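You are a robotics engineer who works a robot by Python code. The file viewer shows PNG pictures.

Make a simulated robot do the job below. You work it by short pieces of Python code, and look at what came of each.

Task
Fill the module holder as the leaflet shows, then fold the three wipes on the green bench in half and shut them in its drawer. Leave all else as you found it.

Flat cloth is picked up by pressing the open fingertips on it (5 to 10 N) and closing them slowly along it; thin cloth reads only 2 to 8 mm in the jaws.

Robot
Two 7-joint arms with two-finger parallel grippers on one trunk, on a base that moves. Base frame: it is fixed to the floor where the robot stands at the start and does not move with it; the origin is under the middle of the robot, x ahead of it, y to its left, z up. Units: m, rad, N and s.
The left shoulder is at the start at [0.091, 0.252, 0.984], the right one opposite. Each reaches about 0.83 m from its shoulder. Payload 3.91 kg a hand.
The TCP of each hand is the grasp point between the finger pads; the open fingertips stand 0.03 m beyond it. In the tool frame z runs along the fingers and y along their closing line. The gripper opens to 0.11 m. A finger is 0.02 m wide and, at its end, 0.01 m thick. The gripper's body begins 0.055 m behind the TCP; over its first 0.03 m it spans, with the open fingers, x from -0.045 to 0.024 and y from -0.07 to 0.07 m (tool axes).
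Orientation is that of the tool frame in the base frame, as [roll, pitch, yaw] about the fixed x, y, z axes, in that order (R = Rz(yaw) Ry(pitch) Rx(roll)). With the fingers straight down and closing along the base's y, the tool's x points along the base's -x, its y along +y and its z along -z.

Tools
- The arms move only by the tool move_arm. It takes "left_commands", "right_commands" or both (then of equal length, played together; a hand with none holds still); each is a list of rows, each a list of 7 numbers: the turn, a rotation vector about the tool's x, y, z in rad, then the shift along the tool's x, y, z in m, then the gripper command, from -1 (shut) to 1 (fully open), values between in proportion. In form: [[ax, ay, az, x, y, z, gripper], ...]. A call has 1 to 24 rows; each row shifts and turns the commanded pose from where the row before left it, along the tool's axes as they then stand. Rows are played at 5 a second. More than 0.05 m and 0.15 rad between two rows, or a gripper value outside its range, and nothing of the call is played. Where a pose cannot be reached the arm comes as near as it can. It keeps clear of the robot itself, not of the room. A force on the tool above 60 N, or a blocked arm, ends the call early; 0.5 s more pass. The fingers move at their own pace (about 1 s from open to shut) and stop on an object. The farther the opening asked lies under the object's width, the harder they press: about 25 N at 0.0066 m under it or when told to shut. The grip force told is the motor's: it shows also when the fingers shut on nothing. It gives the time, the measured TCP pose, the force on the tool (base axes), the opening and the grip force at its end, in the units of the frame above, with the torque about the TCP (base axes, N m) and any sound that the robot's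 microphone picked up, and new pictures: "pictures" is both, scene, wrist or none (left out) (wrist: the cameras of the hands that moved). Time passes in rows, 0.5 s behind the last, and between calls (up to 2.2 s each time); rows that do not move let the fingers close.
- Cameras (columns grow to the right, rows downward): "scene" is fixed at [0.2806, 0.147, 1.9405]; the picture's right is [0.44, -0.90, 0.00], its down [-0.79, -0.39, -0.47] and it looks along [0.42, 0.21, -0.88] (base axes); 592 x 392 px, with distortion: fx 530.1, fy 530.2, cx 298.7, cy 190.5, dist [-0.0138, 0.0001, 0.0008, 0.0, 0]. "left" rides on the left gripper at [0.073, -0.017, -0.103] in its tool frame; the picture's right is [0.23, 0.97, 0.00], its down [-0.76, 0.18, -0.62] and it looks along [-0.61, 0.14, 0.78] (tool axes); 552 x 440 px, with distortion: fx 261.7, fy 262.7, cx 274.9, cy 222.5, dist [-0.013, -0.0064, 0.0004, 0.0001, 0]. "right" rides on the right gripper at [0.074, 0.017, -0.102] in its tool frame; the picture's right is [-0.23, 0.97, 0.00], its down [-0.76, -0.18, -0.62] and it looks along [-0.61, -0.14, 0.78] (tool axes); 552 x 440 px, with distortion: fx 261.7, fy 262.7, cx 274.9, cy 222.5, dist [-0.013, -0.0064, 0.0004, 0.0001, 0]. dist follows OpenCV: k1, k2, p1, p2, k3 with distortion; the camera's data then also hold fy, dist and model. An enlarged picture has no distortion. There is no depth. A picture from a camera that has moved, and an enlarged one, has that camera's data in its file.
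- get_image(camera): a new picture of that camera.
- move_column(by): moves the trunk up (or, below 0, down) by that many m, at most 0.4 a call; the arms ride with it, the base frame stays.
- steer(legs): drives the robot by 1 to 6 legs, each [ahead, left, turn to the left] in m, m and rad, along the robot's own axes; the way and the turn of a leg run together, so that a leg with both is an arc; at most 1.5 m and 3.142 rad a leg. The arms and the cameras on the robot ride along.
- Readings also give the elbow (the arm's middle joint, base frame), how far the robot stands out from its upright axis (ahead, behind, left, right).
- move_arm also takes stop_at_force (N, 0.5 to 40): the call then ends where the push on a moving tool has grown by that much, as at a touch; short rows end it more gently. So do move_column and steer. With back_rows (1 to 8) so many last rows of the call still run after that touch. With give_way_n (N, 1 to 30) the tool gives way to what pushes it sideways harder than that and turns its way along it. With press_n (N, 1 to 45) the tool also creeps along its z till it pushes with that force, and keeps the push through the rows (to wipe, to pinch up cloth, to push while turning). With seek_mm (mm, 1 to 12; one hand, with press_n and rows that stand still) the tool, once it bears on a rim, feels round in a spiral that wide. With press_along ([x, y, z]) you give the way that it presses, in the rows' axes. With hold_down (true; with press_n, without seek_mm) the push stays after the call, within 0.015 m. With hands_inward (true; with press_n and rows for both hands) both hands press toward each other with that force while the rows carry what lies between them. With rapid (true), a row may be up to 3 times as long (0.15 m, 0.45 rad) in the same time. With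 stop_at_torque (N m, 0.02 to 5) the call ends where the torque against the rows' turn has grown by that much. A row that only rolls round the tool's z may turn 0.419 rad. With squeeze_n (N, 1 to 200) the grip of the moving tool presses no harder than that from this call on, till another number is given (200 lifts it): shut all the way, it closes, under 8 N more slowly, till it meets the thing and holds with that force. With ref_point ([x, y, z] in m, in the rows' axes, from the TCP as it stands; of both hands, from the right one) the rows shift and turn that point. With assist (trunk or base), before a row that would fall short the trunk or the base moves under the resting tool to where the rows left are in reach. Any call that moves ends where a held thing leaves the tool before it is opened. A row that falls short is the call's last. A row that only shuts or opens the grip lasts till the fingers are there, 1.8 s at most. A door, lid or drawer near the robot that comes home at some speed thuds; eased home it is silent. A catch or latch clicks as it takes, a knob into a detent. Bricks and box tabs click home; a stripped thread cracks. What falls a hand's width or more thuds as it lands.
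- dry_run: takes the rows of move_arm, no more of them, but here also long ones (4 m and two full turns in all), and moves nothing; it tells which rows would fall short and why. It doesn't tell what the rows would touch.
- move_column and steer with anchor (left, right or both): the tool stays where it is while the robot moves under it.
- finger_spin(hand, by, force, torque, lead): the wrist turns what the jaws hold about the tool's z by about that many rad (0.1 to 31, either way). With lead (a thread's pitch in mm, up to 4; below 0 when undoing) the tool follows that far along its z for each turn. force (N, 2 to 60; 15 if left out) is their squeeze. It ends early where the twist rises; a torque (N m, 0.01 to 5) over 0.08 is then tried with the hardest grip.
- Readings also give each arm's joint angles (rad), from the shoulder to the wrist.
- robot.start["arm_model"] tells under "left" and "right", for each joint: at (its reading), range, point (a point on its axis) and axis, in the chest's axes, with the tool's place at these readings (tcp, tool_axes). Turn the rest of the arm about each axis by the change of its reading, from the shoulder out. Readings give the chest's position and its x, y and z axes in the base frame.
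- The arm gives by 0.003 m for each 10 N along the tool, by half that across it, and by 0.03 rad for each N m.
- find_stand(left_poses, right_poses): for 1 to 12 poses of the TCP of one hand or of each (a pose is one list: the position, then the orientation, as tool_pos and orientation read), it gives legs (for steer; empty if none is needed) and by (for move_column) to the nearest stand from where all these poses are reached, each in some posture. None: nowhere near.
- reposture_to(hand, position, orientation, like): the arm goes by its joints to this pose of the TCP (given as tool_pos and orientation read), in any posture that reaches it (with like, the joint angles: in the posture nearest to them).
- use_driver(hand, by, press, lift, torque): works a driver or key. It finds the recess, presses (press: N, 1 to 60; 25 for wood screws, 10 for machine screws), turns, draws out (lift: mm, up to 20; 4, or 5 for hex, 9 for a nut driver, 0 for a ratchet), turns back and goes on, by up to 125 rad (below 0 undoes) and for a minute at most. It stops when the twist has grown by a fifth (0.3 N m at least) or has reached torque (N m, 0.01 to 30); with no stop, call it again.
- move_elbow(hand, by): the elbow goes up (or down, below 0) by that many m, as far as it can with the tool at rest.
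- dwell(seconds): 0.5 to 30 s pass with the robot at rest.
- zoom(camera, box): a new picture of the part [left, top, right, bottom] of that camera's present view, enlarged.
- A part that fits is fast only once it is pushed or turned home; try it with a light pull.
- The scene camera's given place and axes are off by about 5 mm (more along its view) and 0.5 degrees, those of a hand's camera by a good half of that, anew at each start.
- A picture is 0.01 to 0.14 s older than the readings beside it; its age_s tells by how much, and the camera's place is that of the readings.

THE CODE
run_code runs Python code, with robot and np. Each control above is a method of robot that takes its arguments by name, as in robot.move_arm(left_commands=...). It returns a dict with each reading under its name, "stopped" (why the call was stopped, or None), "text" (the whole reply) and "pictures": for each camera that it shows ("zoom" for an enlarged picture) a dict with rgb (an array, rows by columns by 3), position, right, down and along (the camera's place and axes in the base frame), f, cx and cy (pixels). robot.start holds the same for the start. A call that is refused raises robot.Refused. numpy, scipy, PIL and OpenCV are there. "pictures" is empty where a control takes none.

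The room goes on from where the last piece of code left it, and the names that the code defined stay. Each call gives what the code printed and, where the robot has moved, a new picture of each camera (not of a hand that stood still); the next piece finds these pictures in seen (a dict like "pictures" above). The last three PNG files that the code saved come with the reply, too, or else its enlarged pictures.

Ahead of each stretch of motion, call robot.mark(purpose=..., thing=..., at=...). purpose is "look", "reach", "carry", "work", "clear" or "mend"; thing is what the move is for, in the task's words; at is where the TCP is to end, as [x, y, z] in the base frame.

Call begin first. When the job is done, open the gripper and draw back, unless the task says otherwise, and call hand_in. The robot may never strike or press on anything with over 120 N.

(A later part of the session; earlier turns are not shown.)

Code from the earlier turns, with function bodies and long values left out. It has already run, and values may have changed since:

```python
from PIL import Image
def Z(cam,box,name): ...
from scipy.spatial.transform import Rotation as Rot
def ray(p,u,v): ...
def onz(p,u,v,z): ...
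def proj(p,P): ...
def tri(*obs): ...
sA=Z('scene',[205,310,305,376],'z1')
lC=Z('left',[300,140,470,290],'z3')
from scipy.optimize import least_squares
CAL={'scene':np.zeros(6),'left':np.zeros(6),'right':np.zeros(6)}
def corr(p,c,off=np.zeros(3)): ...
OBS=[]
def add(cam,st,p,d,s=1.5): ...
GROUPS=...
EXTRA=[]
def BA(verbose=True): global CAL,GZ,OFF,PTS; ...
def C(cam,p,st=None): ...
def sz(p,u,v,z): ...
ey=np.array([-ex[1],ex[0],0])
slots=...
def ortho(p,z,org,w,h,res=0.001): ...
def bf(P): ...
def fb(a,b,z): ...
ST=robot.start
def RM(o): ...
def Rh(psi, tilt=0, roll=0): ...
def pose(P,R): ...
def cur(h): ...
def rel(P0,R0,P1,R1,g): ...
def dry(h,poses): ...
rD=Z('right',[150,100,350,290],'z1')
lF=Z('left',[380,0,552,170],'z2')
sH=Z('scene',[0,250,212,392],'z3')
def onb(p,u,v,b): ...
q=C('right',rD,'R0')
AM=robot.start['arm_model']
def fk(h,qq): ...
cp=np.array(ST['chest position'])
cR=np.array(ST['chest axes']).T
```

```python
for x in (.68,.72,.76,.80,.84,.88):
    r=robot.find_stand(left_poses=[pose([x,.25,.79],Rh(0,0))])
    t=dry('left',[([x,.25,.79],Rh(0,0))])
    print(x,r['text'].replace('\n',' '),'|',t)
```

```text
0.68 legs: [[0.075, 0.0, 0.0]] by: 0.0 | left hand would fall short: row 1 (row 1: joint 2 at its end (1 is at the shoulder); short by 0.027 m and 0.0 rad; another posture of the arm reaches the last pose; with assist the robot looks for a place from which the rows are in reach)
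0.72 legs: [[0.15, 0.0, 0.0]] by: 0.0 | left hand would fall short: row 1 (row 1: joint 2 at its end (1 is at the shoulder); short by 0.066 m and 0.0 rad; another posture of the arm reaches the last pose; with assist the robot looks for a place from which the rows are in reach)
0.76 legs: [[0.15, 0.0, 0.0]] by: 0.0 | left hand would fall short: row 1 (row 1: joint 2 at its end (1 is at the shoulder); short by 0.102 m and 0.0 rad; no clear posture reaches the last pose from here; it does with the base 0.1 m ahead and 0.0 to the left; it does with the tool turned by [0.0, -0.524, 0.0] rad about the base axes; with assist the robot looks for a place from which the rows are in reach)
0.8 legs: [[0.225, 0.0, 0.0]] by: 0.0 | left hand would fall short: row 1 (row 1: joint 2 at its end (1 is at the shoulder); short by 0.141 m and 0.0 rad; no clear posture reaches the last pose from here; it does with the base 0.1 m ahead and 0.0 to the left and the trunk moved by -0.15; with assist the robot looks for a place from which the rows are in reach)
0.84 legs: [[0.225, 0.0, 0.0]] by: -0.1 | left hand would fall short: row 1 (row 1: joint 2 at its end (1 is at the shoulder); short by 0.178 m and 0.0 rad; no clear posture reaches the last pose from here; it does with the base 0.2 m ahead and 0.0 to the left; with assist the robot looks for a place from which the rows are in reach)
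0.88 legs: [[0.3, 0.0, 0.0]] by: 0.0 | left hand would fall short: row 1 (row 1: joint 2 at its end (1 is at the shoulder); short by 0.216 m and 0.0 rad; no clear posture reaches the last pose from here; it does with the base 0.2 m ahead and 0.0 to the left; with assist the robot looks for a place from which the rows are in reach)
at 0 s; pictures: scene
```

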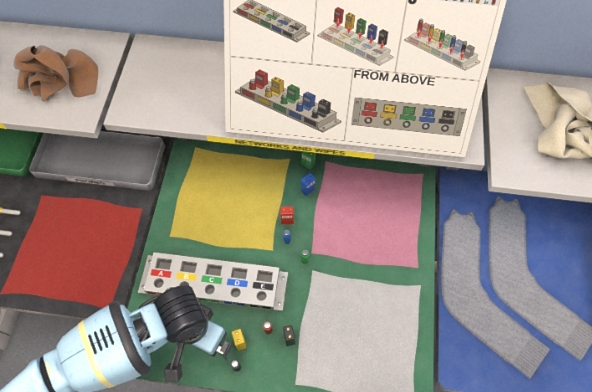

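```python
for x in (.70,.72,.74,.76,.78,.80,.84):
    t=dry('right',[([x,-.25,.79],Rh(0,0))])
    print(x,'|',t)
for z in (.62,.55,.5):
  for y in (0.0,-0.1):
    print(z,y,dry('right',[([.3,y,z],Rh(0,0)),([.25,y,z],Rh(45,-30)),([.15,y,z],Rh(80,-30)),([.1,y,z],Rh(80,-30)),([.0,y,z],Rh(80,-30)),([-.1,y,z],Rh(80,-30))])[:150])
```

```text
0.7 | every row is in reach
0.72 | every row is in reach
0.74 | right hand would fall short: row 1 (row 1: joint 7 at its end (1 is at the shoulder); short by 0.007 m and 0.0 rad; the last pose is in reach with the trunk moved by -0.05 m; with assist the robot looks for a place from which the rows are in reach)
0.76 | right hand would fall short: row 1 (row 1: joint 7 at its end (1 is at the shoulder); short by 0.033 m and 0.0 rad; no clear posture reaches the last pose from here; it does with the base 0.1 m ahead and 0.0 to the left; it does with the tool turned by [0.0, -0.524, 0.0] rad about the base axes; with assist the robot looks for a place from which the rows are in reach)
0.78 | right hand would fall short: row 1 (row 1: joint 7 at its end (1 is at the shoulder); short by 0.06 m and 0.0 rad; no clear posture reaches the last pose from here; it does with the base 0.1 m ahead and 0.0 to the left; it does with the tool turned by [0.0, -0.524, 0.0] rad about the base axes; with assist the robot looks for a place from which the rows are in reach)
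0.8 | right hand would fall short: row 1 (row 1: the arm is stretched; short by 0.085 m and 0.0 rad; no clear posture reaches the last pose from here; it does with the base 0.1 m ahead and 0.0 to the left and the trunk moved by -0.15; with assist the robot looks for a place from which the rows are in reach)
0.84 | right hand would fall short: row 1 (row 1: the arm is stretched; short by 0.134 m and 0.0 rad; no clear posture reaches the last pose from here; it does with the base 0.2 m ahead and 0.0 to the left; with assist the robot looks for a place from which the rows are in reach)
0.62 0.0 right hand would fall short: row 5, 6 (row 5: the arm would meet the robot's body; short by 0.088 m and 0.0 rad; no clear posture reaches the last pos
0.62 -0.1 right hand would fall short: row 5, 6 (row 5: the arm would meet the robot's body; short by 0.089 m and 0.0 rad; no clear posture reaches the last pos
0.55 0.0 right hand would fall short: row 5, 6 (row 5: the arm would meet the robot's body; short by 0.038 m and 0.0 rad; no clear posture reaches the last pos
0.55 -0.1 right hand would fall short: row 3, 4, 5, 6 (row 3: the arm would meet the robot's body; short by 0.01 m and 0.07 rad; no clear posture reaches the la
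0.5 0.0 right hand would fall short: row 5, 6 (row 5: the arm would meet the robot's body; short by 0.093 m and 0.0 rad; no clear posture reaches the last pos
0.5 -0.1 right hand would fall short: row 3, 4, 5, 6 (row 3: the arm would meet the robot's body; short by 0.068 m and 0.419 rad; no clear posture reaches the
at 0 s; pictures: scene
```

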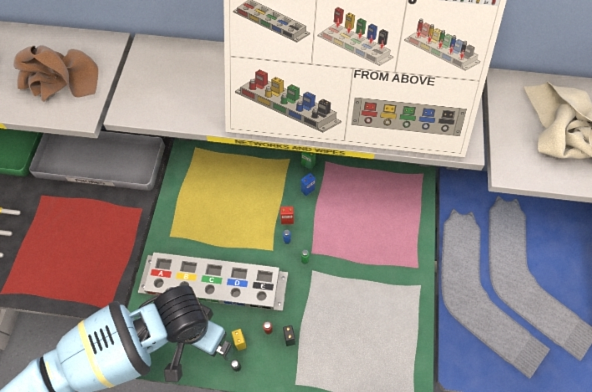

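```python
PSI=float(np.degrees(np.arctan2(ey[1],ey[0])))
def chest_at(a,b,head=PSI):
    Rz=Rot.from_euler('z',head,degrees=True).as_matrix()
    return fb(a,b,0)+Rz@np.array([.075,0,.9957]),Rz@np.array(robot.start['chest axes']).T
def chest_now(): return np.array(ST['chest position']),np.array(ST['chest axes']).T
def ik(h,P,R,q0,ch=None,ez=None):
    cp,cR=ch or chest_now();rg=np.array(AM[h]['range']);q0=np.clip(q0,rg[:,0]+.031,rg[:,1]-.031)
    def f(q):
        p,r,pts=fk(h,q)
        e=[*(100*(cp+cR@p-P)),*(20*Rot.from_matrix((cR@r).T@R).as_rotvec()),*(0.02*(q-q0))]
        if ez is not None: e.append(3*((cp+cR@pts[3])[2]-ez))
        return e
    s=least_squares(f,q0,bounds=(rg[:,0]+.03,rg[:,1]-.03))
    p,r,pts=fk(h,s.x)
    return s.x,float(np.linalg.norm(cp+cR@p-P)),cp+cR@pts[3]
qL=np.array(ST['left_joint angles'])
qm=np.array([1.6,.8,1.3,1.9,1.4,-1.7,0.])
for n,P,ps in[('yel',[.4344,.3663,.865],-45.9),('B',[.5267,.5502,.85],19),('blk',[.4888,.2747,.815],-50.4),('E',[.5837,.384,.82],19)]:
    for ez in(1.1,1.03,.97,.9):
        print(n,ez,*ik('left',np.array(P),Rh(ps),qm,ez=ez))
print(dry('left',[([.4344,.3663,.865],Rh(-45.9)),([.4344,.3663,.815],Rh(-45.9)),([.5267,.5502,.86],Rh(19)),([.5267,.5502,.82],Rh(19)),([.4888,.2747,.865],Rh(-50.4)),([.4888,.2747,.815],Rh(-50.4)),([.5837,.384,.86],Rh(19)),([.5837,.384,.82],Rh(19))]))
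```

```text
yel 1.1 [ 0.0977  1.9894  0.586   2.1088  1.8816 -1.3946 -0.0648] 3.1087378352485924e-07 [0.19   0.5494 1.0999]
yel 1.03 [-0.4388  1.8453  1.2422  2.1089  1.7577 -1.6312 -0.0047] 5.372323451811473e-07 [0.1992 0.5647 1.0309]
yel 0.97 [-1.1219  1.8573  2.022   2.1089  1.6641 -1.8286  0.0235] 6.632039901087745e-07 [0.2113 0.5636 0.974 ]
yel 0.9 [-1.1219  1.8574  2.022   2.1089  1.6641 -1.8287  0.0235] 1.3383895637492036e-05 [0.2114 0.5636 0.974 ]
B 1.1 [ 2.9371  1.1582 -2.4316  1.3862  1.8706 -1.4529  0.4211] 2.392019209319477e-05 [0.2193 0.5491 1.0674]
B 1.03 [ 2.6264  1.2406 -1.963   1.3863  1.6995 -1.5989  0.4529] 8.500238015503506e-07 [0.2184 0.5579 1.0275]
B 0.97 [ 1.9977  1.2327 -1.1047  1.3862  1.4502 -1.8179  0.4537] 4.230863252038515e-07 [0.2265 0.5571 0.9684]
B 0.9 [ 1.6914  1.1333 -0.6255  1.3863  1.2527 -1.9771  0.4162] 2.3105932019901143e-05 [0.2394 0.5461 0.9271]
blk 1.1 [ 2.8136  0.8765 -2.2726  1.9917  1.8395 -1.2351  0.0558] 6.178717205694876e-07 [0.2919 0.4931 1.0987]
blk 1.03 [ 2.4627  0.9852 -1.8179  1.9916  1.6836 -1.4826  0.1045] 5.254396702251724e-07 [0.2945 0.5133 1.0287]
blk 0.97 [ 2.1114  0.991  -1.3829  1.9916  1.5646 -1.689   0.1154] 4.1102101697783137e-07 [0.2976 0.5143 0.969 ]
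blk 0.9 [ 1.7499  0.8952 -0.9195  1.9915  1.4161 -1.9367  0.0949] 3.014389220785567e-07 [0.3023 0.4968 0.8994]
E 1.1 [ 2.7955  0.8209 -2.4183  1.4941  2.0114 -1.2376  0.7612] 5.836130598004691e-07 [0.3046 0.482  1.0984]
E 1.03 [ 2.4597  0.9579 -1.8634  1.494   1.7203 -1.4961  0.841 ] 5.159785554982286e-07 [0.3015 0.5077 1.0285]
E 0.97 [ 2.1079  0.9642 -1.3405  1.4939  1.5011 -1.7121  0.8496] 4.2190025444763077e-07 [0.3044 0.5088 0.9688]
E 0.9 [ 1.7581  0.8407 -0.7747  1.4937  1.213  -1.9734  0.7908] 3.034936902153681e-07 [0.3142 0.486  0.8993]
every row is in reach
at 0 s; pictures: scene
```

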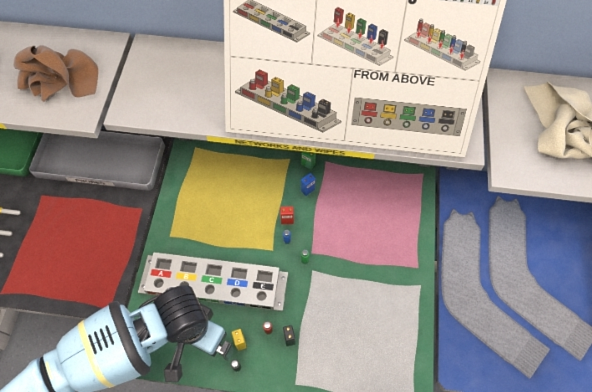

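```python
def simpath(h,qa,qb,n=11):
    cp,cR=chest_now()
    for t in np.linspace(0,1,n):
        p,r,pts=fk(h,qa+(qb-qa)*t);R=cR@r
        print(round(t,2),cp+cR@p,'z axis',R[:,2],'elbow',cp+cR@pts[3])
for ez in(1.03,1.0,.97):
    q,e,el=ik('left',np.array([.4344,.3663,.875]),Rh(-45.9),np.array([2.4,1.25,-1.7,2.1,1.7,-1.65,0]),ez=ez);print(q,e,el)
    simpath('left',qL,q,7)
```

```text
[ 2.6746  1.2955 -1.8359  2.101   1.7703 -1.6664 -0.0027] 9.642759677347491e-08 [0.2004 0.5644 1.0298]
0.0 [0.3873 0.4131 0.8865] z axis [-0.0084 -0.0013 -0.9999] elbow [0.1225 0.5691 1.0846]
0.17 [0.3789 0.4304 0.8752] z axis [ 0.0085 -0.077  -0.997 ] elbow [0.0996 0.5792 1.051 ]
0.33 [0.3807 0.4268 0.8604] z axis [ 0.015  -0.1539 -0.9879] elbow [0.099  0.5845 1.016 ]
0.5 [0.3918 0.409  0.8501] z axis [ 0.0082 -0.2018 -0.9794] elbow [0.1178 0.585  0.9906]
0.67 [0.4073 0.3863 0.8488] z axis [-0.0056 -0.197  -0.9804] elbow [0.1481 0.5813 0.983 ]
0.83 [0.4224 0.3691 0.8572] z axis [-0.0121 -0.1283 -0.9916] elbow [0.1793 0.5741 0.9966]
1.0 [0.4344 0.3663 0.875 ] z axis [-0.  0. -1.] elbow [0.2004 0.5644 1.0298]
[ 2.3134  1.3013 -1.4242  2.1009  1.7215 -1.7686  0.0156] 7.371599479509996e-08 [0.2072 0.5649 1.0002]
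0.0 [0.3873 0.4131 0.8865] z axis [-0.0084 -0.0013 -0.9999] elbow [0.1225 0.5691 1.0846]
0.17 [0.3799 0.4302 0.8779] z axis [ 0.0045 -0.0564 -0.9984] elbow [0.1033 0.5788 1.0527]
0.33 [0.3806 0.4308 0.866 ] z axis [ 0.0087 -0.1131 -0.9935] elbow [0.1021 0.5841 1.0194]
0.5 [0.3894 0.4187 0.8566] z axis [ 0.0039 -0.1505 -0.9886] elbow [0.1173 0.585  0.9924]
0.67 [0.4035 0.3997 0.8541] z axis [-0.0056 -0.1506 -0.9885] elbow [0.1445 0.5818 0.9781]
0.83 [0.4194 0.3802 0.8602] z axis [-0.0104 -0.1015 -0.9947] elbow [0.177  0.5749 0.9804]
1.0 [0.4344 0.3663 0.875 ] z axis [-0.  0. -1.] elbow [0.2072 0.5649 1.0002]
[ 1.9823  1.2681 -1.0416  2.1009  1.6724 -1.8734  0.0292] 1.6611107581772474e-07 [0.2152 0.562  0.9706]
0.0 [0.3873 0.4131 0.8865] z axis [-0.0084 -0.0013 -0.9999] elbow [0.1225 0.5691 1.0846]
0.17 [0.3811 0.4292 0.8795] z axis [ 0.0008 -0.0426 -0.9991] elbow [0.1072 0.5787 1.052 ]
0.33 [0.3815 0.4317 0.8695] z axis [ 0.0024 -0.0847 -0.9964] elbow [0.107  0.584  1.0185]
0.5 [0.3889 0.4231 0.8611] z axis [-0.0021 -0.113  -0.9936] elbow [0.1211 0.5848 0.9893]
0.67 [0.4018 0.4067 0.858 ] z axis [-0.0091 -0.1143 -0.9934] elbow [0.1467 0.5812 0.9695]
0.83 [0.4178 0.3865 0.8624] z axis [-0.0114 -0.0783 -0.9968] elbow [0.1798 0.5735 0.9626]
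1.0 [0.4344 0.3663 0.875 ] z axis [-0.  0. -1.] elbow [0.2152 0.562  0.9706]
at 0 s; pictures: none, as the robot has not moved
```

```python
Pq=np.array([.4344,.3663,.897])
q,e,el=ik('left',Pq,Rh(-45.9),np.array([2.2,1.25,-1.3,2.1,1.7,-1.8,0]),ez=1.0);print(q,e,el)
simpath('left',qL,q,7)
robot.mark(purpose='reach',thing='yellow module',at=[.4344,.3663,.815])
ps=pose(Pq,Rh(-45.9))
ST=robot.reposture_to(hand='left',position=ps[:3],orientation=ps[3:],like=[float(x) for x in q])
print(ST['text'])
```

```text
[ 2.2806  1.2819 -1.3164  2.0801  1.7503 -1.8407  0.0241] 5.336784134960013e-09 [0.2129 0.5628 1.    ]
0.0 [0.3873 0.4131 0.8865] z axis [-0.0084 -0.0013 -0.9999] elbow [0.1225 0.5691 1.0846]
0.17 [0.3802 0.43   0.8813] z axis [ 0.0045 -0.0569 -0.9983] elbow [0.1038 0.5789 1.0522]
0.33 [0.3809 0.431  0.8728] z axis [ 0.0085 -0.1137 -0.9934] elbow [0.1034 0.5842 1.0185]
0.5 [0.3897 0.4197 0.8669] z axis [ 0.0035 -0.1511 -0.9885] elbow [0.1195 0.5849 0.9914]
0.67 [0.4038 0.4014 0.868 ] z axis [-0.0062 -0.1512 -0.9885] elbow [0.1476 0.5813 0.9771]
0.83 [0.4197 0.3817 0.8779] z axis [-0.011  -0.1019 -0.9947] elbow [0.1813 0.5737 0.9796]
1.0 [0.4344 0.3663 0.897 ] z axis [-0.  0. -1.] elbow [0.2129 0.5628 1.    ]
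time_s: 4.1
left_tool_pos: [0.4345, 0.3662, 0.8971]
left_orientation: [3.14, 0.003, 2.339]
left_contact_force: [-0.1, 0.2, -0.3]
left_torque: [-0.03, -0.01, -0.01]
left_finger_gap: 0.11
left_gripper_force: 0.1
left_joint angles: [2.18, 1.276, -1.206, 2.082, 1.731, -1.866, 0.026]
left_elbow: [0.215, 0.562, 0.993]
right_tool_pos: [0.3584, 0.0618, 0.9032]
right_orientation: [3.136, -0.007, -3.136]
right_contact_force: [0.3, 0.4, -0.2]
right_torque: [-0.05, 0.04, 0.0]
right_finger_gap: 0.11
right_gripper_force: 0.1
right_joint angles: [2.278, 0.024, -1.3, 1.878, -1.412, 1.801, -1.264]
right_elbow: [0.4231, -0.2309, 1.016]
trunk travel left (down, up): [-0.243, 0.272]
robot x, y, heading: [0.0005, -0.0002, -0.004]
stands out: [0.49, 0.32, 0.64, 0.31]
chest position: [0.0746, 0.0, 0.9974]
chest axes: [[0.8036, 0.0, -0.5951], [0.0, 1.0, 0.0], [0.5951, 0.0, 0.8036]]
at 4 s; pictures: scene, left
```

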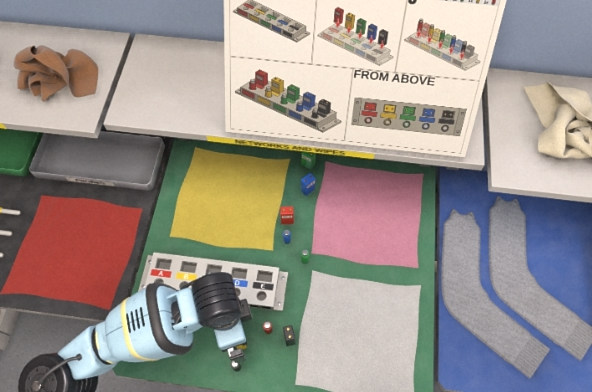

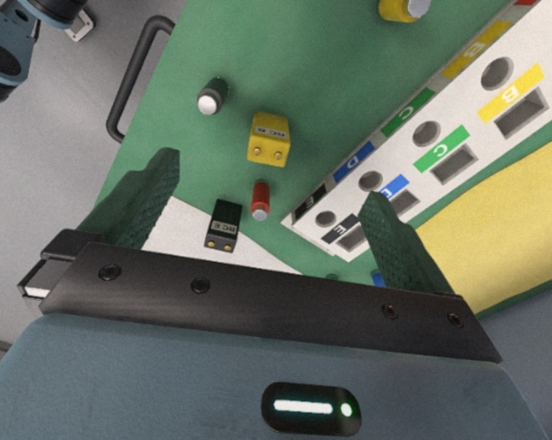

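```python
l1a=Z('left',[175,70,335,260],'z1')
l1b=Z('left',[400,30,552,200],'z2')
l1c=Z('left',[0,0,200,160],'z3')
for n,p in(('l1a',l1a),('l1b',l1b)):
    q=C('left',p)
    print(n,{k:np.round(proj(q,v)[0],1).tolist() for k,v in PTS.items() if (proj(q,v)[0]>0).all() and (proj(q,v)[0]<[552,443]).all()})
```

```text
l1a {'fBR': [464.8, 424.9], 'fFR': [340.1, 347.0], 'hE': [448.3, 334.9], 'k1': [218.0, 404.3], 'k2': [178.3, 395.4], 'kc': [169.6, 63.3], 'sBR': [458.5, 406.6], 'sFR': [372.9, 352.9], 'tBR': [501.7, 437.6], 'tFR': [369.9, 352.1], 'wFL': [12.6, 245.8], 'y1': [337.8, 182.1], 'y2': [287.1, 171.5]}
l1b {'hC': [213.0, 255.1], 'hD': [70.0, 379.1]}
at 4 s; pictures: z1.png, z2.png, z3.png
```

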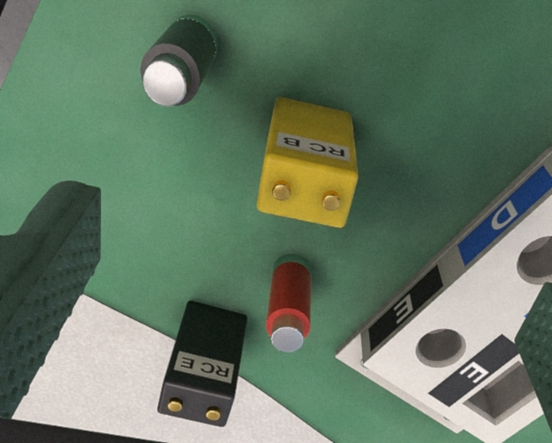

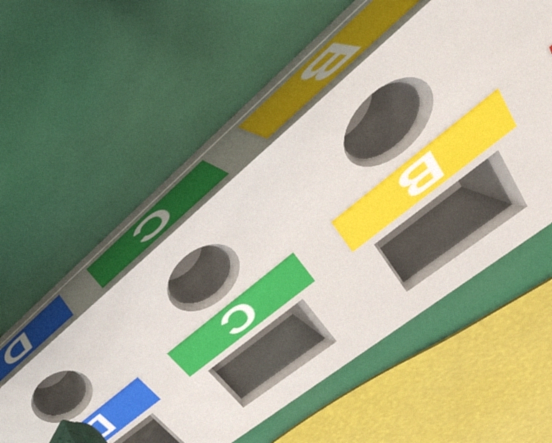

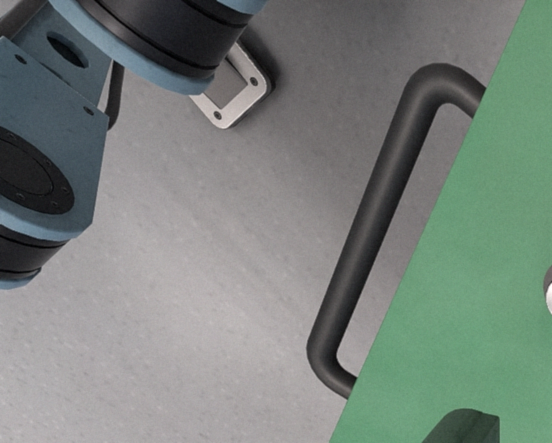

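```python
f1=Z('left',[135,130,227,204],'z1')
f2=Z('left',[330,170,422,244],'z2')
l1d=Z('left',[360,0,452,74],'z3')
P,R=cur('left')
for p in(f1,f2):
    q=C('left',p)
    print([np.round(proj(q,P+R@np.array([x,y,.03]))[0],1) for y in(-.055,.055) for x in(.01,-.01)])
```

```text
[array([228.8,  71.6]), array([230.1, 265.9]), array([1361.3,  318.2]), array([1280.4,  476. ])]
[array([-936.7, -166.9]), array([-935.3,   27.8]), array([198. ,  80.1]), array([117. , 238.2])]
at 4 s; pictures: z1.png, z2.png, z3.png
```

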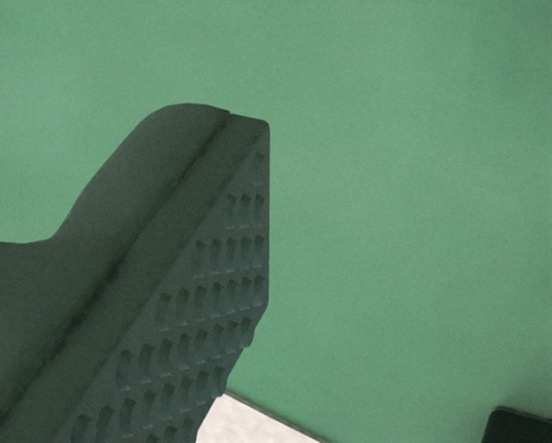

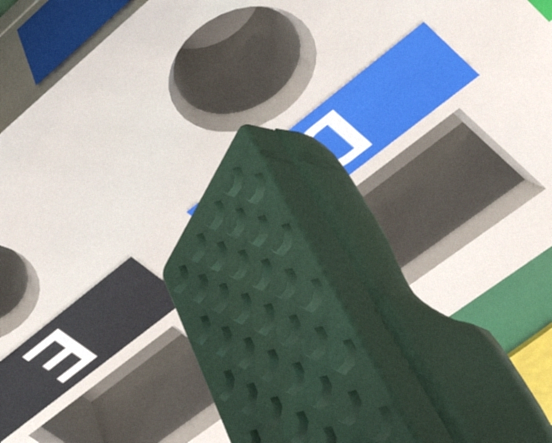

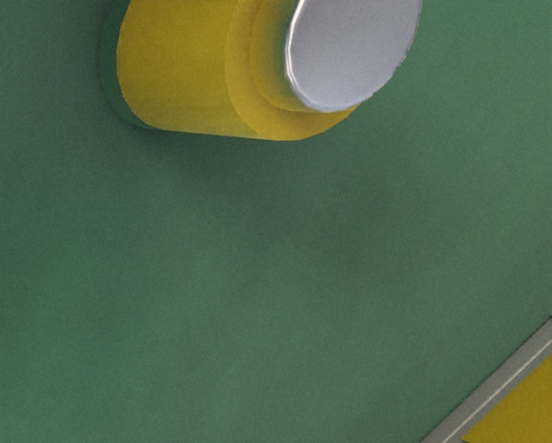

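```python
TOBS=[] # cam, pic, P,R, side(+1/-1), near(+1/-1), gap, u,v
def addtip(cam,p,side,near_uv,far_uv):
    P,R=cur(cam);pp={k:v for k,v in p.items() if k!='rgb'};g=ST[cam+'_finger_gap']
    for nf,uv in((1,near_uv),(-1,far_uv)):
        if uv is not None: TOBS.append((cam,pp,P,R,side,nf,g,*uv))
addtip('left',f1,-1,(269,121),(268,306));addtip('left',f2,1,(244,123),(163,275))
H=np.array([.5457,.4949,.7845,np.radians(PSI),.0586,.035,.025,.0456])
def hp(n,H):
    i='ABCDE'.index(n[1])-2
    e1=np.array([np.sin(H[3]),-np.cos(H[3]),0]);e2=np.array([np.cos(H[3]),np.sin(H[3]),0])
    c=H[:3]+i*H[4]*e1
    if n[0]=='h': return c-H[7]*e2
    if len(n)==2: return c
    return c+(1 if n[3]=='r' else -1)*H[5]/2*e1+(1 if n[2]=='b' else -1)*H[6]/2*e2
def ish(n): return n[0] in 'hq' and n[1] in 'ABCDE' and len(n) in(2,4)
for k,(p,c) in slots.items(): add('scene','S',p,{'q'+k[0]+s:uv for s,uv in zip(('bl','br','fr','fl'),c)},1.5)
add('left','L1',l1a,{'kc':(164,82),'y1':(331,202),'y2':(281,191),'k1':(212.5,414),'k2':(175,406),'hE':(440,348),'fFR':(335,357),'tFR':(363,365),'wFL':(82,293),'rc':(287,338)})
add('scene','S',sA,{'rc':(368,88)})
add('left','L1',l1b,{'hB':(388,122),'hC':(203,277.5),'hD':(62,396.5),'qBfr':(374,243),'qBbr':(407,292),'qBbl':(527,205),'qBfl':(498,150),'qCfr':(210,369),'qCbr':(244,407),'qCbl':(336,340),'qCfl':(303,299)})
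add('left','L1',f2,{'hD':(242,68),'qDfl':(459,109),'qDbl':(545,187)},3)
add('left','L0',lC,{'yc':(178,148)})
GROUPS['cap']=['kc','rc','yc','bc','gc']
TIP=np.array([.0095,.03,0.]);ROT={}
def BA(verbose=True):
    global CAL,PTS,OFF,GZ,H,TIP,ROT
    names=sorted({o[3] for o in OBS if not ish(o[3])}); sts=sorted({o[1] for o in OBS if o[0]!='scene'})
    gs=[g for g in GROUPS if any(n in names for n in GROUPS[g]) and g!='top']
    P0=[]
    for n in names:
        if n in PTS: P0.append(PTS[n]); continue
        ob=[o for o in OBS if o[3]==n]
        P0.append(onz(ob[-1][2],ob[-1][4],ob[-1][5],0.8))
    x0=np.concatenate([CAL['scene'],CAL['left'],CAL['right'],H,TIP,np.zeros(6*len(sts)),[GZ.get(g,.8) for g in gs],np.ravel(P0)])
    def un(x):
        c={'scene':x[:6],'left':x[6:12],'right':x[12:18]};h=x[18:26];tp=x[26:29];i=29
        off={s:x[i+6*k:i+6*k+3] for k,s in enumerate(sts)};rot={s:x[i+6*k+3:i+6*k+6] for k,s in enumerate(sts)};i+=6*len(sts)
        gz={g:x[i+k] for k,g in enumerate(gs)};i+=len(gs);gz['top']=h[2]
        P={n:x[i+3*k:i+3*k+3] for k,n in enumerate(names)}
        return c,off,gz,P,h,tp,rot
    grp={}
    for i,o in enumerate(OBS): grp.setdefault(id(o[2]),[]).append(i)
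    def res(x):
        c,off,gz,P,h,tp,rot=un(x);ro=np.zeros((len(OBS),2));r=[]
        for ii in grp.values():
            cam,st,p=OBS[ii[0]][:3]
            q=corr(p,c[cam]+np.r_[0,0,0,rot.get(st,np.zeros(3))],off.get(st,np.zeros(3)))
            X=np.array([hp(OBS[i][3],h) if ish(OBS[i][3]) else P[OBS[i][3]] for i in ii])
            ro[ii]=(proj(q,X)-np.array([OBS[i][4:6] for i in ii]))/np.array([[OBS[i][6]] for i in ii])
        r=list(ro.ravel())
        for cam,p,Pt,Rt,side,nf,g,u,v in TOBS:
            r+=list((proj(corr(p,c[cam]),Pt+Rt@np.array([nf*tp[0],side*(g/2+tp[2]),tp[1]]))[0]-[u,v])/3)
        r+=list((tp-[.0095,.03,0])/[.001,.0007,.0005])
        r+=list(c['scene']/[.004,.004,.007,.007,.007,.007])
        for hh in('left','right'): r+=list(c[hh]/[.0025,.0025,.004,.004,.004,.004])
        for s in sts: r+=list(off[s]/0.0015)+list(rot[s]/0.003)
        for g in gz:
            for n in GROUPS[g]:
                if n in P: r.append((P[n][2]-gz[g])/0.0003)
        for f in EXTRA: r+=list(f(c,off,gz,P))
        return np.array(r)
    s=least_squares(res,x0,x_scale='jac',loss='soft_l1',f_scale=2,max_nfev=40)
    CAL,OFF,GZ,PTS,H,TIP,ROT=un(s.x)
    if verbose:
        r=res(s.x)
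        print('cost',s.cost,'bad',[(o[1],o[3],np.round(r[2*i:2*i+2]*o[6],1)) for i,o in enumerate(OBS) if np.abs(r[2*i:2*i+2]).max()>2])
        print('tipres',r[2*len(OBS):2*len(OBS)+2*len(TOBS)]*3,TIP)
        print(CAL);print(OFF);print(ROT);print(GZ);print('H',H)
def C(cam,p,st=None): return corr(p,CAL[cam]+np.r_[0,0,0,ROT.get(st,np.zeros(3))],OFF.get(st,np.zeros(3)))
BA()
for n in PTS: print(n,PTS[n])
```

```text
cost 157.12572693984507 bad [('L1', 'wFL', array([-67.2, -34.9]))]
tipres [ 0.3504 -0.7824  0.1976 -0.472  -0.0771  1.0449 -1.0884 -0.1394] [0.0097 0.0297 0.0003]
{'scene': array([ 0.0016,  0.0041,  0.0058, -0.0133,  0.0015,  0.0055]), 'left': array([-0.0011, -0.0033, -0.0025, -0.0053, -0.0009, -0.0019]), 'right': array([-0.0034, -0.0006,  0.005 , -0.0016, -0.0062, -0.0002])}
{'L0': array([ 0.0006, -0.0002,  0.0009]), 'L1': array([-0.0003,  0.0019,  0.0002]), 'R0': array([-0.    , -0.0011, -0.0006])}
{'L0': array([-0.0032,  0.0016,  0.0014]), 'L1': array([-0.0002, -0.0008, -0.0048]), 'R0': array([-0.0009, -0.0031, -0.0001])}
{'term': np.float64(0.8176342526245858), 'fl': np.float64(0.7598272791941044), 'scr': np.float64(0.7624267567754249), 'cap': np.float64(0.8081445472178952), 'top': np.float64(0.7844176726657606)}
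H [0.5444 0.4884 0.7844 0.3253 0.0584 0.0348 0.0247 0.0454]
fBL [0.5138 0.6528 0.7598]
fBR [0.6202 0.3392 0.7598]
fFL [0.428  0.6236 0.7598]
fFR [0.5347 0.31   0.7598]
k1 [0.4932 0.2743 0.8176]
k2 [0.4807 0.2641 0.8177]
kc [0.3842 0.3428 0.8082]
rc [0.4828 0.3191 0.8081]
sBR [0.6024 0.3431 0.7624]
sFR [0.5453 0.3229 0.7624]
tBL [0.5205 0.6345 0.7844]
tBR [0.614  0.3578 0.7844]
tFL [0.4344 0.6048 0.7844]
tFR [0.5281 0.3292 0.7844]
wFL [0.4085 0.2166 0.7575]
y1 [0.4388 0.3669 0.8176]
y2 [0.4272 0.3555 0.8177]
yc [0.406  0.4809 0.8081]
at 4 s; pictures: none, as the robot has not moved
```

```python
OBS[:]=[o for o in OBS if not(o[1]=='L1' and o[3]=='wFL')]
BA()
from scipy.spatial.transform import Slerp
from scipy.ndimage import gaussian_filter1d
GAP={'left':.11,'right':.11};CMD={}
def gc(gap): return float(np.clip(gap/.11*2-1,-1,1))
def start_pose(h):
    return CMD.get(h) or cur(h)
def dense(h,wps,v,w,times=None):
    P0,R0=start_pose(h);Ps=[P0];Rs=[R0];Gs=[GAP[h]];T=[0]
    for i,wp in enumerate(wps):
        P=np.array(wp[0],float);R=Rs[-1] if wp[1] is None else wp[1];g=Gs[-1] if len(wp)<3 or wp[2] is None else wp[2]
        vv=wp[3] if len(wp)>3 else v
        dt=max(np.linalg.norm(P-Ps[-1])/vv,np.linalg.norm(Rot.from_matrix(Rs[-1].T@R).as_rotvec())/w,abs(g-Gs[-1])/.1,1e-3)
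        T.append(T[-1]+dt if times is None else times[i+1]);Ps.append(P);Rs.append(R);Gs.append(g)
    return np.array(T),np.array(Ps),Rs,np.array(Gs)
def sample(T,Ps,Rs,Gs,sm=.1):
    pad=2*sm;n=int(np.ceil((T[-1]+2*pad)/.2-1e-6));pad=(n*.2-T[-1])/2
    tt=np.arange(-1,T[-1]+1,.01);tc=np.clip(tt,0,T[-1])
    P=np.stack([np.interp(tc,T,Ps[:,k]) for k in range(3)],1);G=np.interp(tc,T,Gs)
    Q=Slerp(T,Rot.from_matrix(Rs))(tc).as_quat()
    for i in range(1,len(Q)):
        if Q[i]@Q[i-1]<0:Q[i]*=-1
    if sm>0: P,Q=[gaussian_filter1d(a,sm/.01,axis=0,mode='nearest') for a in(P,Q)]
    out=[]
    for k in range(1,n+1):
        i=int(round((-pad+k*.2+1)/.01));out.append((P[i],Rot.from_quat(Q[i]).as_matrix(),G[i]))
    out[-1]=(Ps[-1],Rs[-1],Gs[-1])
    return out
def torows(h,S):
    P,R=start_pose(h);rows=[]
    for P1,R1,g in S: rows.append(rel(P,R,P1,R1,gc(g)));P,R=P1,R1
    return rows
def brief(r,hs):
    s='t %.1f stopped %s'%(r['time_s'],r['stopped'])
    for h in hs: s+='\n %s %s bf %s ori %s F %s T %s gap %s gf %s q %s'%(h,r[h+'_tool_pos'],bf(r[h+'_tool_pos']),r[h+'_orientation'],r[h+'_contact_force'],r[h+'_torque'],r[h+'_finger_gap'],r[h+'_gripper_force'],r[h+'_joint angles'])
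    known=('time_s','left_','right_','trunk travel','robot x','stands out','chest ')
    for l in r['text'].split('\n'):
        if not l.startswith(known) or 'mean' in l: s+='\n  | '+l
    print(s)
def go(left=None,right=None,v=.2,w=.65,sm=.1,dryonly=False,check=True,hold=0,**kw):
    global ST
    W={h:x for h,x in(('left',left),('right',right)) if x}
    D={h:dense(h,x,v,w) for h,x in W.items()}
    if len(D)==2:
        if len(left)==len(right):
            T=np.r_[0,np.cumsum(np.maximum(np.diff(D['left'][0]),np.diff(D['right'][0])))]
            D={h:(T,)+d[1:] for h,d in D.items()}
        else:
            Tm=max(d[0][-1] for d in D.values());D={h:(d[0]*Tm/d[0][-1],)+d[1:] for h,d in D.items()}
    S={h:sample(*d,sm=sm) for h,d in D.items()}
    for h in S: S[h]+=[S[h][-1]]*hold
    rows={h:torows(h,s) for h,s in S.items()};n=len(next(iter(rows.values())))
    if check or dryonly:
        k=int(np.ceil(n/24));idx=list(range(n-1,-1,-k))[::-1]
        t=robot.dry_run(**{h+'_commands':torows(h,[S[h][i] for i in idx]) for h in S})['text']
        if dryonly: print(n,'rows:',t);return S
        if 'short' in t: print(n,t);raise RuntimeError('dry run fails')
    k=int(np.ceil(n/24));m=int(np.ceil(n/k))
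    for i in range(0,n,m):
        ST=robot.move_arm(**{h+'_commands':r[i:i+m] for h,r in rows.items()},**kw)
        j=min(i+m,n)-1
        for h in S: CMD[h]=S[h][j][:2];GAP[h]=S[h][j][2]
        if ST['stopped'] or 'press_n' in kw or 'give_way_n' in kw:
            for h in S: CMD.pop(h,None)
        if ST['stopped']: break
    brief(ST,list(S));return ST
def grip(hs,gap,n=1,**kw):
    global ST
    hs=[hs] if isinstance(hs,str) else hs
    ST=robot.move_arm(**{h+'_commands':[[0,0,0,0,0,0,gc(gap)]]*n for h in hs},**kw)
    for h in hs: GAP[h]=gap
    brief(ST,hs);return ST
c=(PTS['y1']+PTS['y2'])/2;d=PTS['y1']-PTS['y2'];psy=np.degrees(np.arctan2(d[1],d[0]))-90;print(c,psy)
go(left=[([c[0],c[1],.862],Rh(psy),.048)],v=.1)
```

```text
cost 23.877905498494993 bad []
tipres [ 0.3958 -0.9453  0.0662 -0.5867 -0.0497  1.1961 -1.0906 -0.0612] [0.0097 0.0297 0.0003]
{'scene': array([ 0.0015,  0.0036,  0.0069, -0.0138,  0.0013,  0.0049]), 'left': array([-0.0013, -0.0032, -0.0022, -0.0049,  0.0002, -0.0018]), 'right': array([-0.004 , -0.0007,  0.0036, -0.0006, -0.0069,  0.0009])}
{'L0': array([0.0006, 0.0001, 0.0015]), 'L1': array([-0.0003,  0.0015, -0.0004]), 'R0': array([-0.0002, -0.0012, -0.0005])}
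{'L0': array([-0.0019,  0.0001,  0.0016]), 'L1': array([-0.0012,  0.0015, -0.0059]), 'R0': array([-0.0003, -0.0034,  0.0005])}
{'term': np.float64(0.8176955720796976), 'fl': np.float64(0.7599530799091999), 'scr': np.float64(0.7624724466786716), 'cap': np.float64(0.807973556241047), 'top': np.float64(0.7844236790363253)}
H [0.5443 0.4884 0.7844 0.3263 0.0583 0.0348 0.0247 0.0453]
[0.4332 0.3612 0.8177] -45.398739075702004
t 5.6 stopped None
 left [0.4328, 0.3617, 0.8615] bf [-0.2011  0.527   0.8615] ori [3.14, -0.002, 2.348] F [-0.1, -0.1, 0.1] T [0.02, -0.01, 0.0] gap 0.0477 gf 0.0 q [2.103, 1.29, -1.234, 2.124, 1.669, -1.789, 0.045]
  | left joints allow a turn about the tool's z of: [2.967, -2.967]
at 6 s; pictures: scene, left
```

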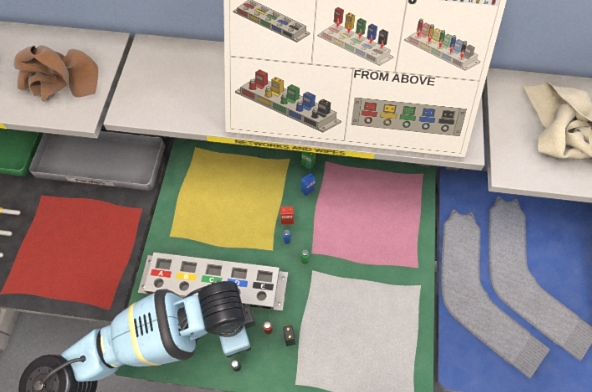

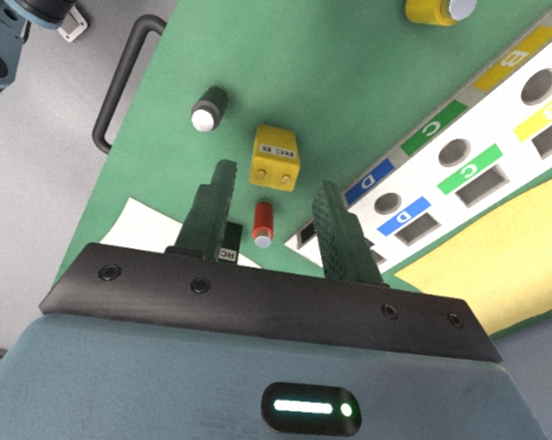

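```python
from PIL import ImageDraw
def overlay(p,cam,name,polys=(),pts=None,st=None):
    q=C(cam,p,st);im=Image.fromarray(p['rgb']).resize((p['rgb'].shape[1]*2,p['rgb'].shape[0]*2),Image.BICUBIC);d=ImageDraw.Draw(im)
    for Q in polys:
        uv=proj(q,np.array(Q))*2+.5;d.line([tuple(x) for x in uv],fill=(255,0,255),width=1)
    for k,X in (pts or {}).items():
        u,v=proj(q,X)[0]*2+.5;d.line([(u-6,v),(u+6,v)],fill=(0,255,255));d.line([(u,v-6),(u,v+6)],fill=(0,255,255));d.text((u+6,v+3),k,fill=(0,255,255))
    im.save(name+'.png')
def holderpolys():
    o=[]
    for k in 'ABCDE':
        o.append([hp('q'+k+s,H) for s in('bl','br','fr','fl','bl')])
        o.append([hp('h'+k,H)+.0113*np.array([np.cos(t),np.sin(t),0]) for t in np.linspace(0,2*np.pi,25)])
    return o
l2a=Z('left',[185,90,355,260],'z1')
l2b=Z('left',[360,110,552,263],'z2')
overlay(l2a,'left','z1',holderpolys(),PTS);overlay(l2b,'left','z2',holderpolys(),PTS)
```

```text
at 6 s; pictures: z1.png, z2.png
```

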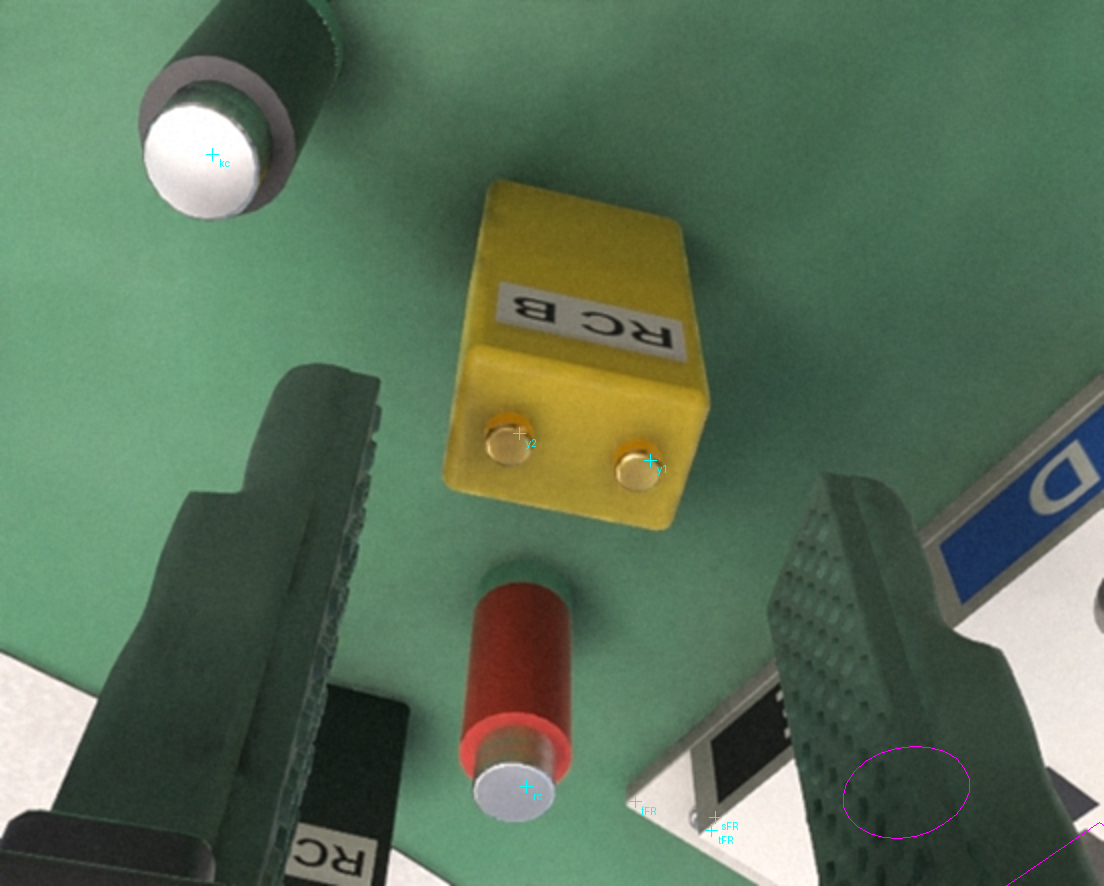

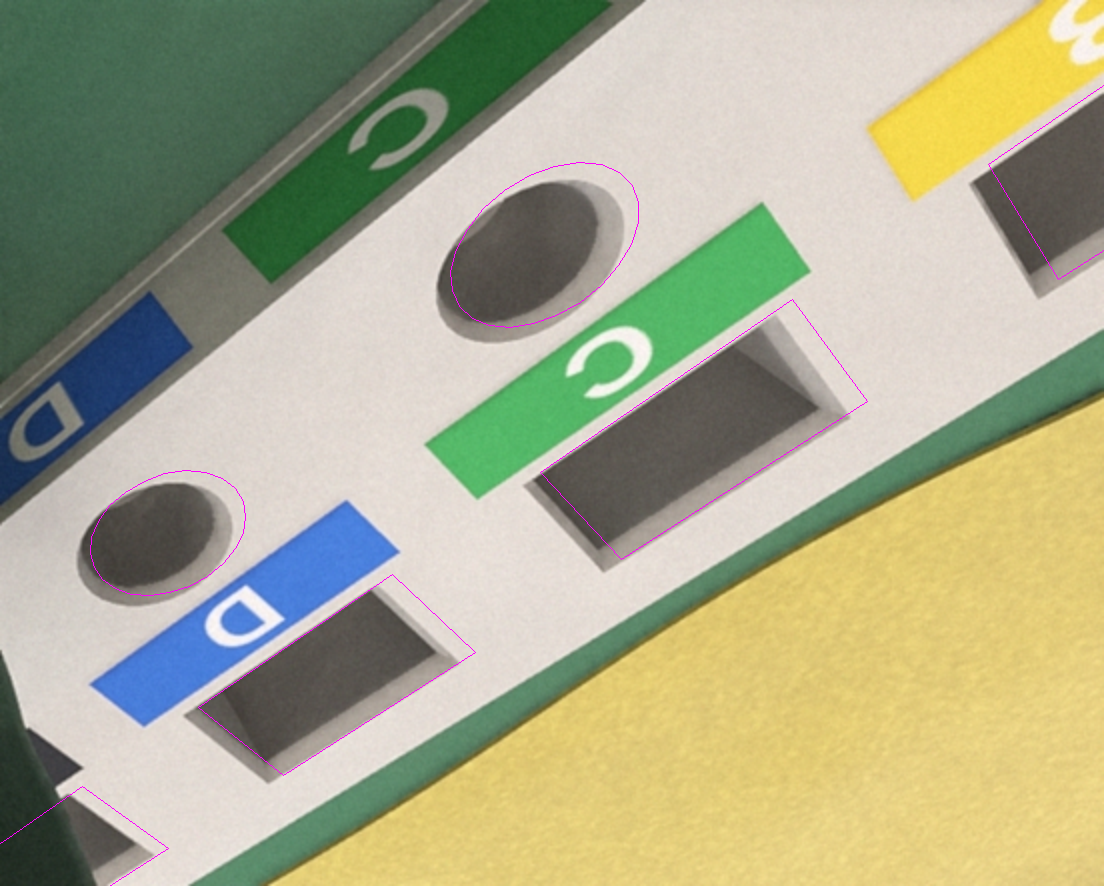

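```python
def add2(cam,st,p,d,s=1.5): add(cam,st,p,{k:((u-.5)/2,(v-.5)/2) for k,(u,v) in d.items()},s)
add2('left','L2',l2a,{'kc':(202,161),'y2':(508,445),'y1':(638,471),'rc':(514,792),'fFR':(626,802),'tFR':(700,833)})
add2('left','L2',l2b,{'hC':(530,261),'hD':(154,544),'qCfr':(525,486),'qCbr':(605,572),'qCbl':(850,417),'qCfl':(775,314),'qDfr':(184,716),'qDbr':(269,783),'qDbl':(461,663),'qDfl':(378,585),'qBfr':(970,183),'qBbr':(1039,298)})
TOBS.append(('left',{k:v for k,v in l2a.items() if k!='rgb'},*cur('left'),-1,1,.0477,189.5,188))
TOBS.append(('left',{k:v for k,v in l2a.items() if k!='rgb'},*cur('left'),1,1,.0477,412,236))
TOBS.append(('left',{k:v for k,v in l2a.items() if k!='rgb'},*cur('left'),1,-1,.0477,383.5,304))
BA()
def told(p,u,v,z,cam='left'): return onz(C(cam,p),(u-.5)/2,(v-.5)/2,z)
zt=GZ['term']-OFF['L2'][2]
a=told(l2a,508,445,zt);b=told(l2a,638,471,zt);c=(a+b)/2;print(c,np.linalg.norm(a-b),np.degrees(np.arctan2(*(b-a)[1::-1]))-90)
P,R=cur('left')
print(told(l2a,490,181,.757),told(l2a,683,221,.757))
```

```text
cost 28.471530605114708 bad []
tipres [-0.0417 -1.3606 -0.3117 -1.0517 -0.2529  1.0547 -1.3681 -0.3055  3.3075  1.5445 -0.4081 -0.0887  0.4899  1.6734] [0.0097 0.0297 0.0005]
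{'scene': array([ 0.0018,  0.004 ,  0.0067, -0.0138,  0.0019,  0.0072]), 'left': array([-0.0012, -0.0033, -0.0029, -0.006 ,  0.0001, -0.0021]), 'right': array([-0.0041, -0.0006,  0.0029, -0.0006, -0.0074,  0.0013])}
{'L0': array([ 0.0009, -0.0003,  0.0015]), 'L1': array([-0.0002,  0.0008, -0.0003]), 'L2': array([-0.0003,  0.0011, -0.0002]), 'R0': array([-0.0002, -0.0012, -0.0004])}
{'L0': array([-0.0014, -0.0005,  0.0033]), 'L1': array([-0.0007,  0.0007, -0.0037]), 'L2': array([-0.0012,  0.0014, -0.0034]), 'R0': array([-0.0003, -0.0036,  0.0007])}
{'term': np.float64(0.8185463188993171), 'fl': np.float64(0.7605249055989063), 'scr': np.float64(0.7633560617417664), 'cap': np.float64(0.8088848721044213), 'top': np.float64(0.785314142450081)}
H [0.5442 0.4876 0.7853 0.3238 0.0583 0.0348 0.0247 0.0453]
[0.4332 0.3594 0.8187] 0.016089034886644045 -45.04550325994145
[0.4158 0.3556 0.757 ] [0.4365 0.3772 0.757 ]
at 6 s; pictures: none, as the robot has not moved
```

```python
go(left=[([.4332,.3594,.816],Rh(-45.2),.046)],v=.08)
grip('left',0.0,1)
l3=Z('left',[200,130,360,258],'z1')
```

```text
t 7.1 stopped None
 left [0.4326, 0.3595, 0.8161] bf [-0.1991  0.5261  0.8161] ori [-3.141, -0.002, 2.354] F [-0.5, 0.1, 0.3] T [0.0, -0.07, 0.0] gap 0.0448 gf 0.0 q [2.005, 1.304, -1.274, 2.145, 1.581, -1.686, 0.049]
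  | left joints allow a turn about the tool's z of: [2.967, -2.967]
t 7.6 stopped None
 left [0.4326, 0.3595, 0.816] bf [-0.1991  0.5261  0.816 ] ori [-3.141, -0.002, 2.354] F [-0.8, -0.1, 0.2] T [-0.02, -0.12, 0.0] gap 0.0294 gf 24.5 q [2.005, 1.304, -1.274, 2.145, 1.581, -1.686, 0.049]
  | left_mean force: [-0.24, -0.08, 0.13]
  | right_mean force: [0.34, 0.43, -0.18]
  | left joints allow a turn about the tool's z of: [2.967, -2.967]
at 8 s; pictures: scene, left, z1.png
```

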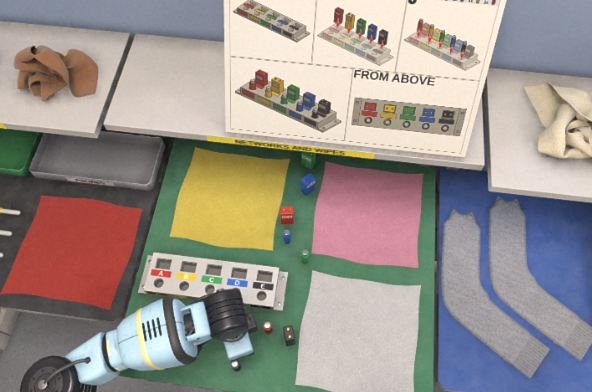

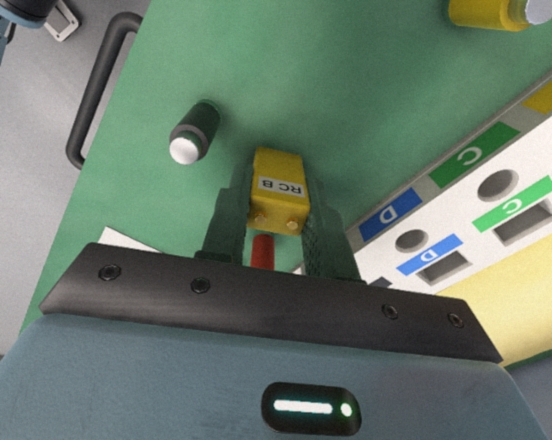

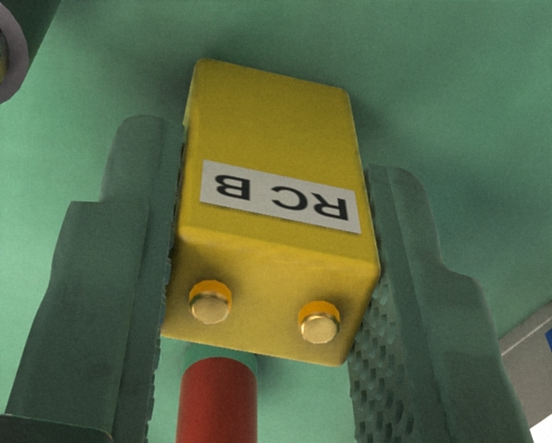

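```python
def intool(X,h='left'):
    P,R=cur(h);return R.T@(X-P)
q=C('left',l3)
print(intool(onz(q,210,308,.8187)),intool(onz(q,319,328,.8187)),intool(onz(q,200,58,.757)),intool(onz(q,348,91,.757)))
ps=np.degrees(H[3]);B=hp('qB',H);print(ps,B)
robot.mark(purpose='carry',thing='yellow module',at=[B[0],B[1],.82])
P,R=cur('left')
go(left=[([P[0],P[1],.862],R),([.5*(P[0]+B[0]),.5*(P[1]+B[1]),.872],Rh((ps-45)/2)),([B[0],B[1],.862],Rh(ps)),([B[0],B[1],.853],Rh(ps),None,.05)],v=.17)
l4=Z('left',[180,80,380,240],'z1')
overlay(l4,'left','z1',holderpolys())
```

```text
[-0.0011 -0.0077 -0.0027] [-0.0011  0.0083 -0.0027] [ 0.0087 -0.0142  0.059 ] [0.0088 0.0147 0.059 ]
18.554832691335776 [0.5257 0.5428 0.7853]
t 10.4 stopped None
 left [0.5251, 0.5441, 0.853] bf [-0.3435  0.6736  0.853 ] ori [3.14, 0.0, -2.815] F [-0.2, -0.1, -0.3] T [0.02, -0.04, 0.0] gap 0.0293 gf 25.3 q [2.14, 1.253, -1.297, 1.41, 1.513, -1.773, 0.475]
  | left joints allow a turn about the tool's z of: [3.491, -2.443]
at 10 s; pictures: scene, left, z1.png
```

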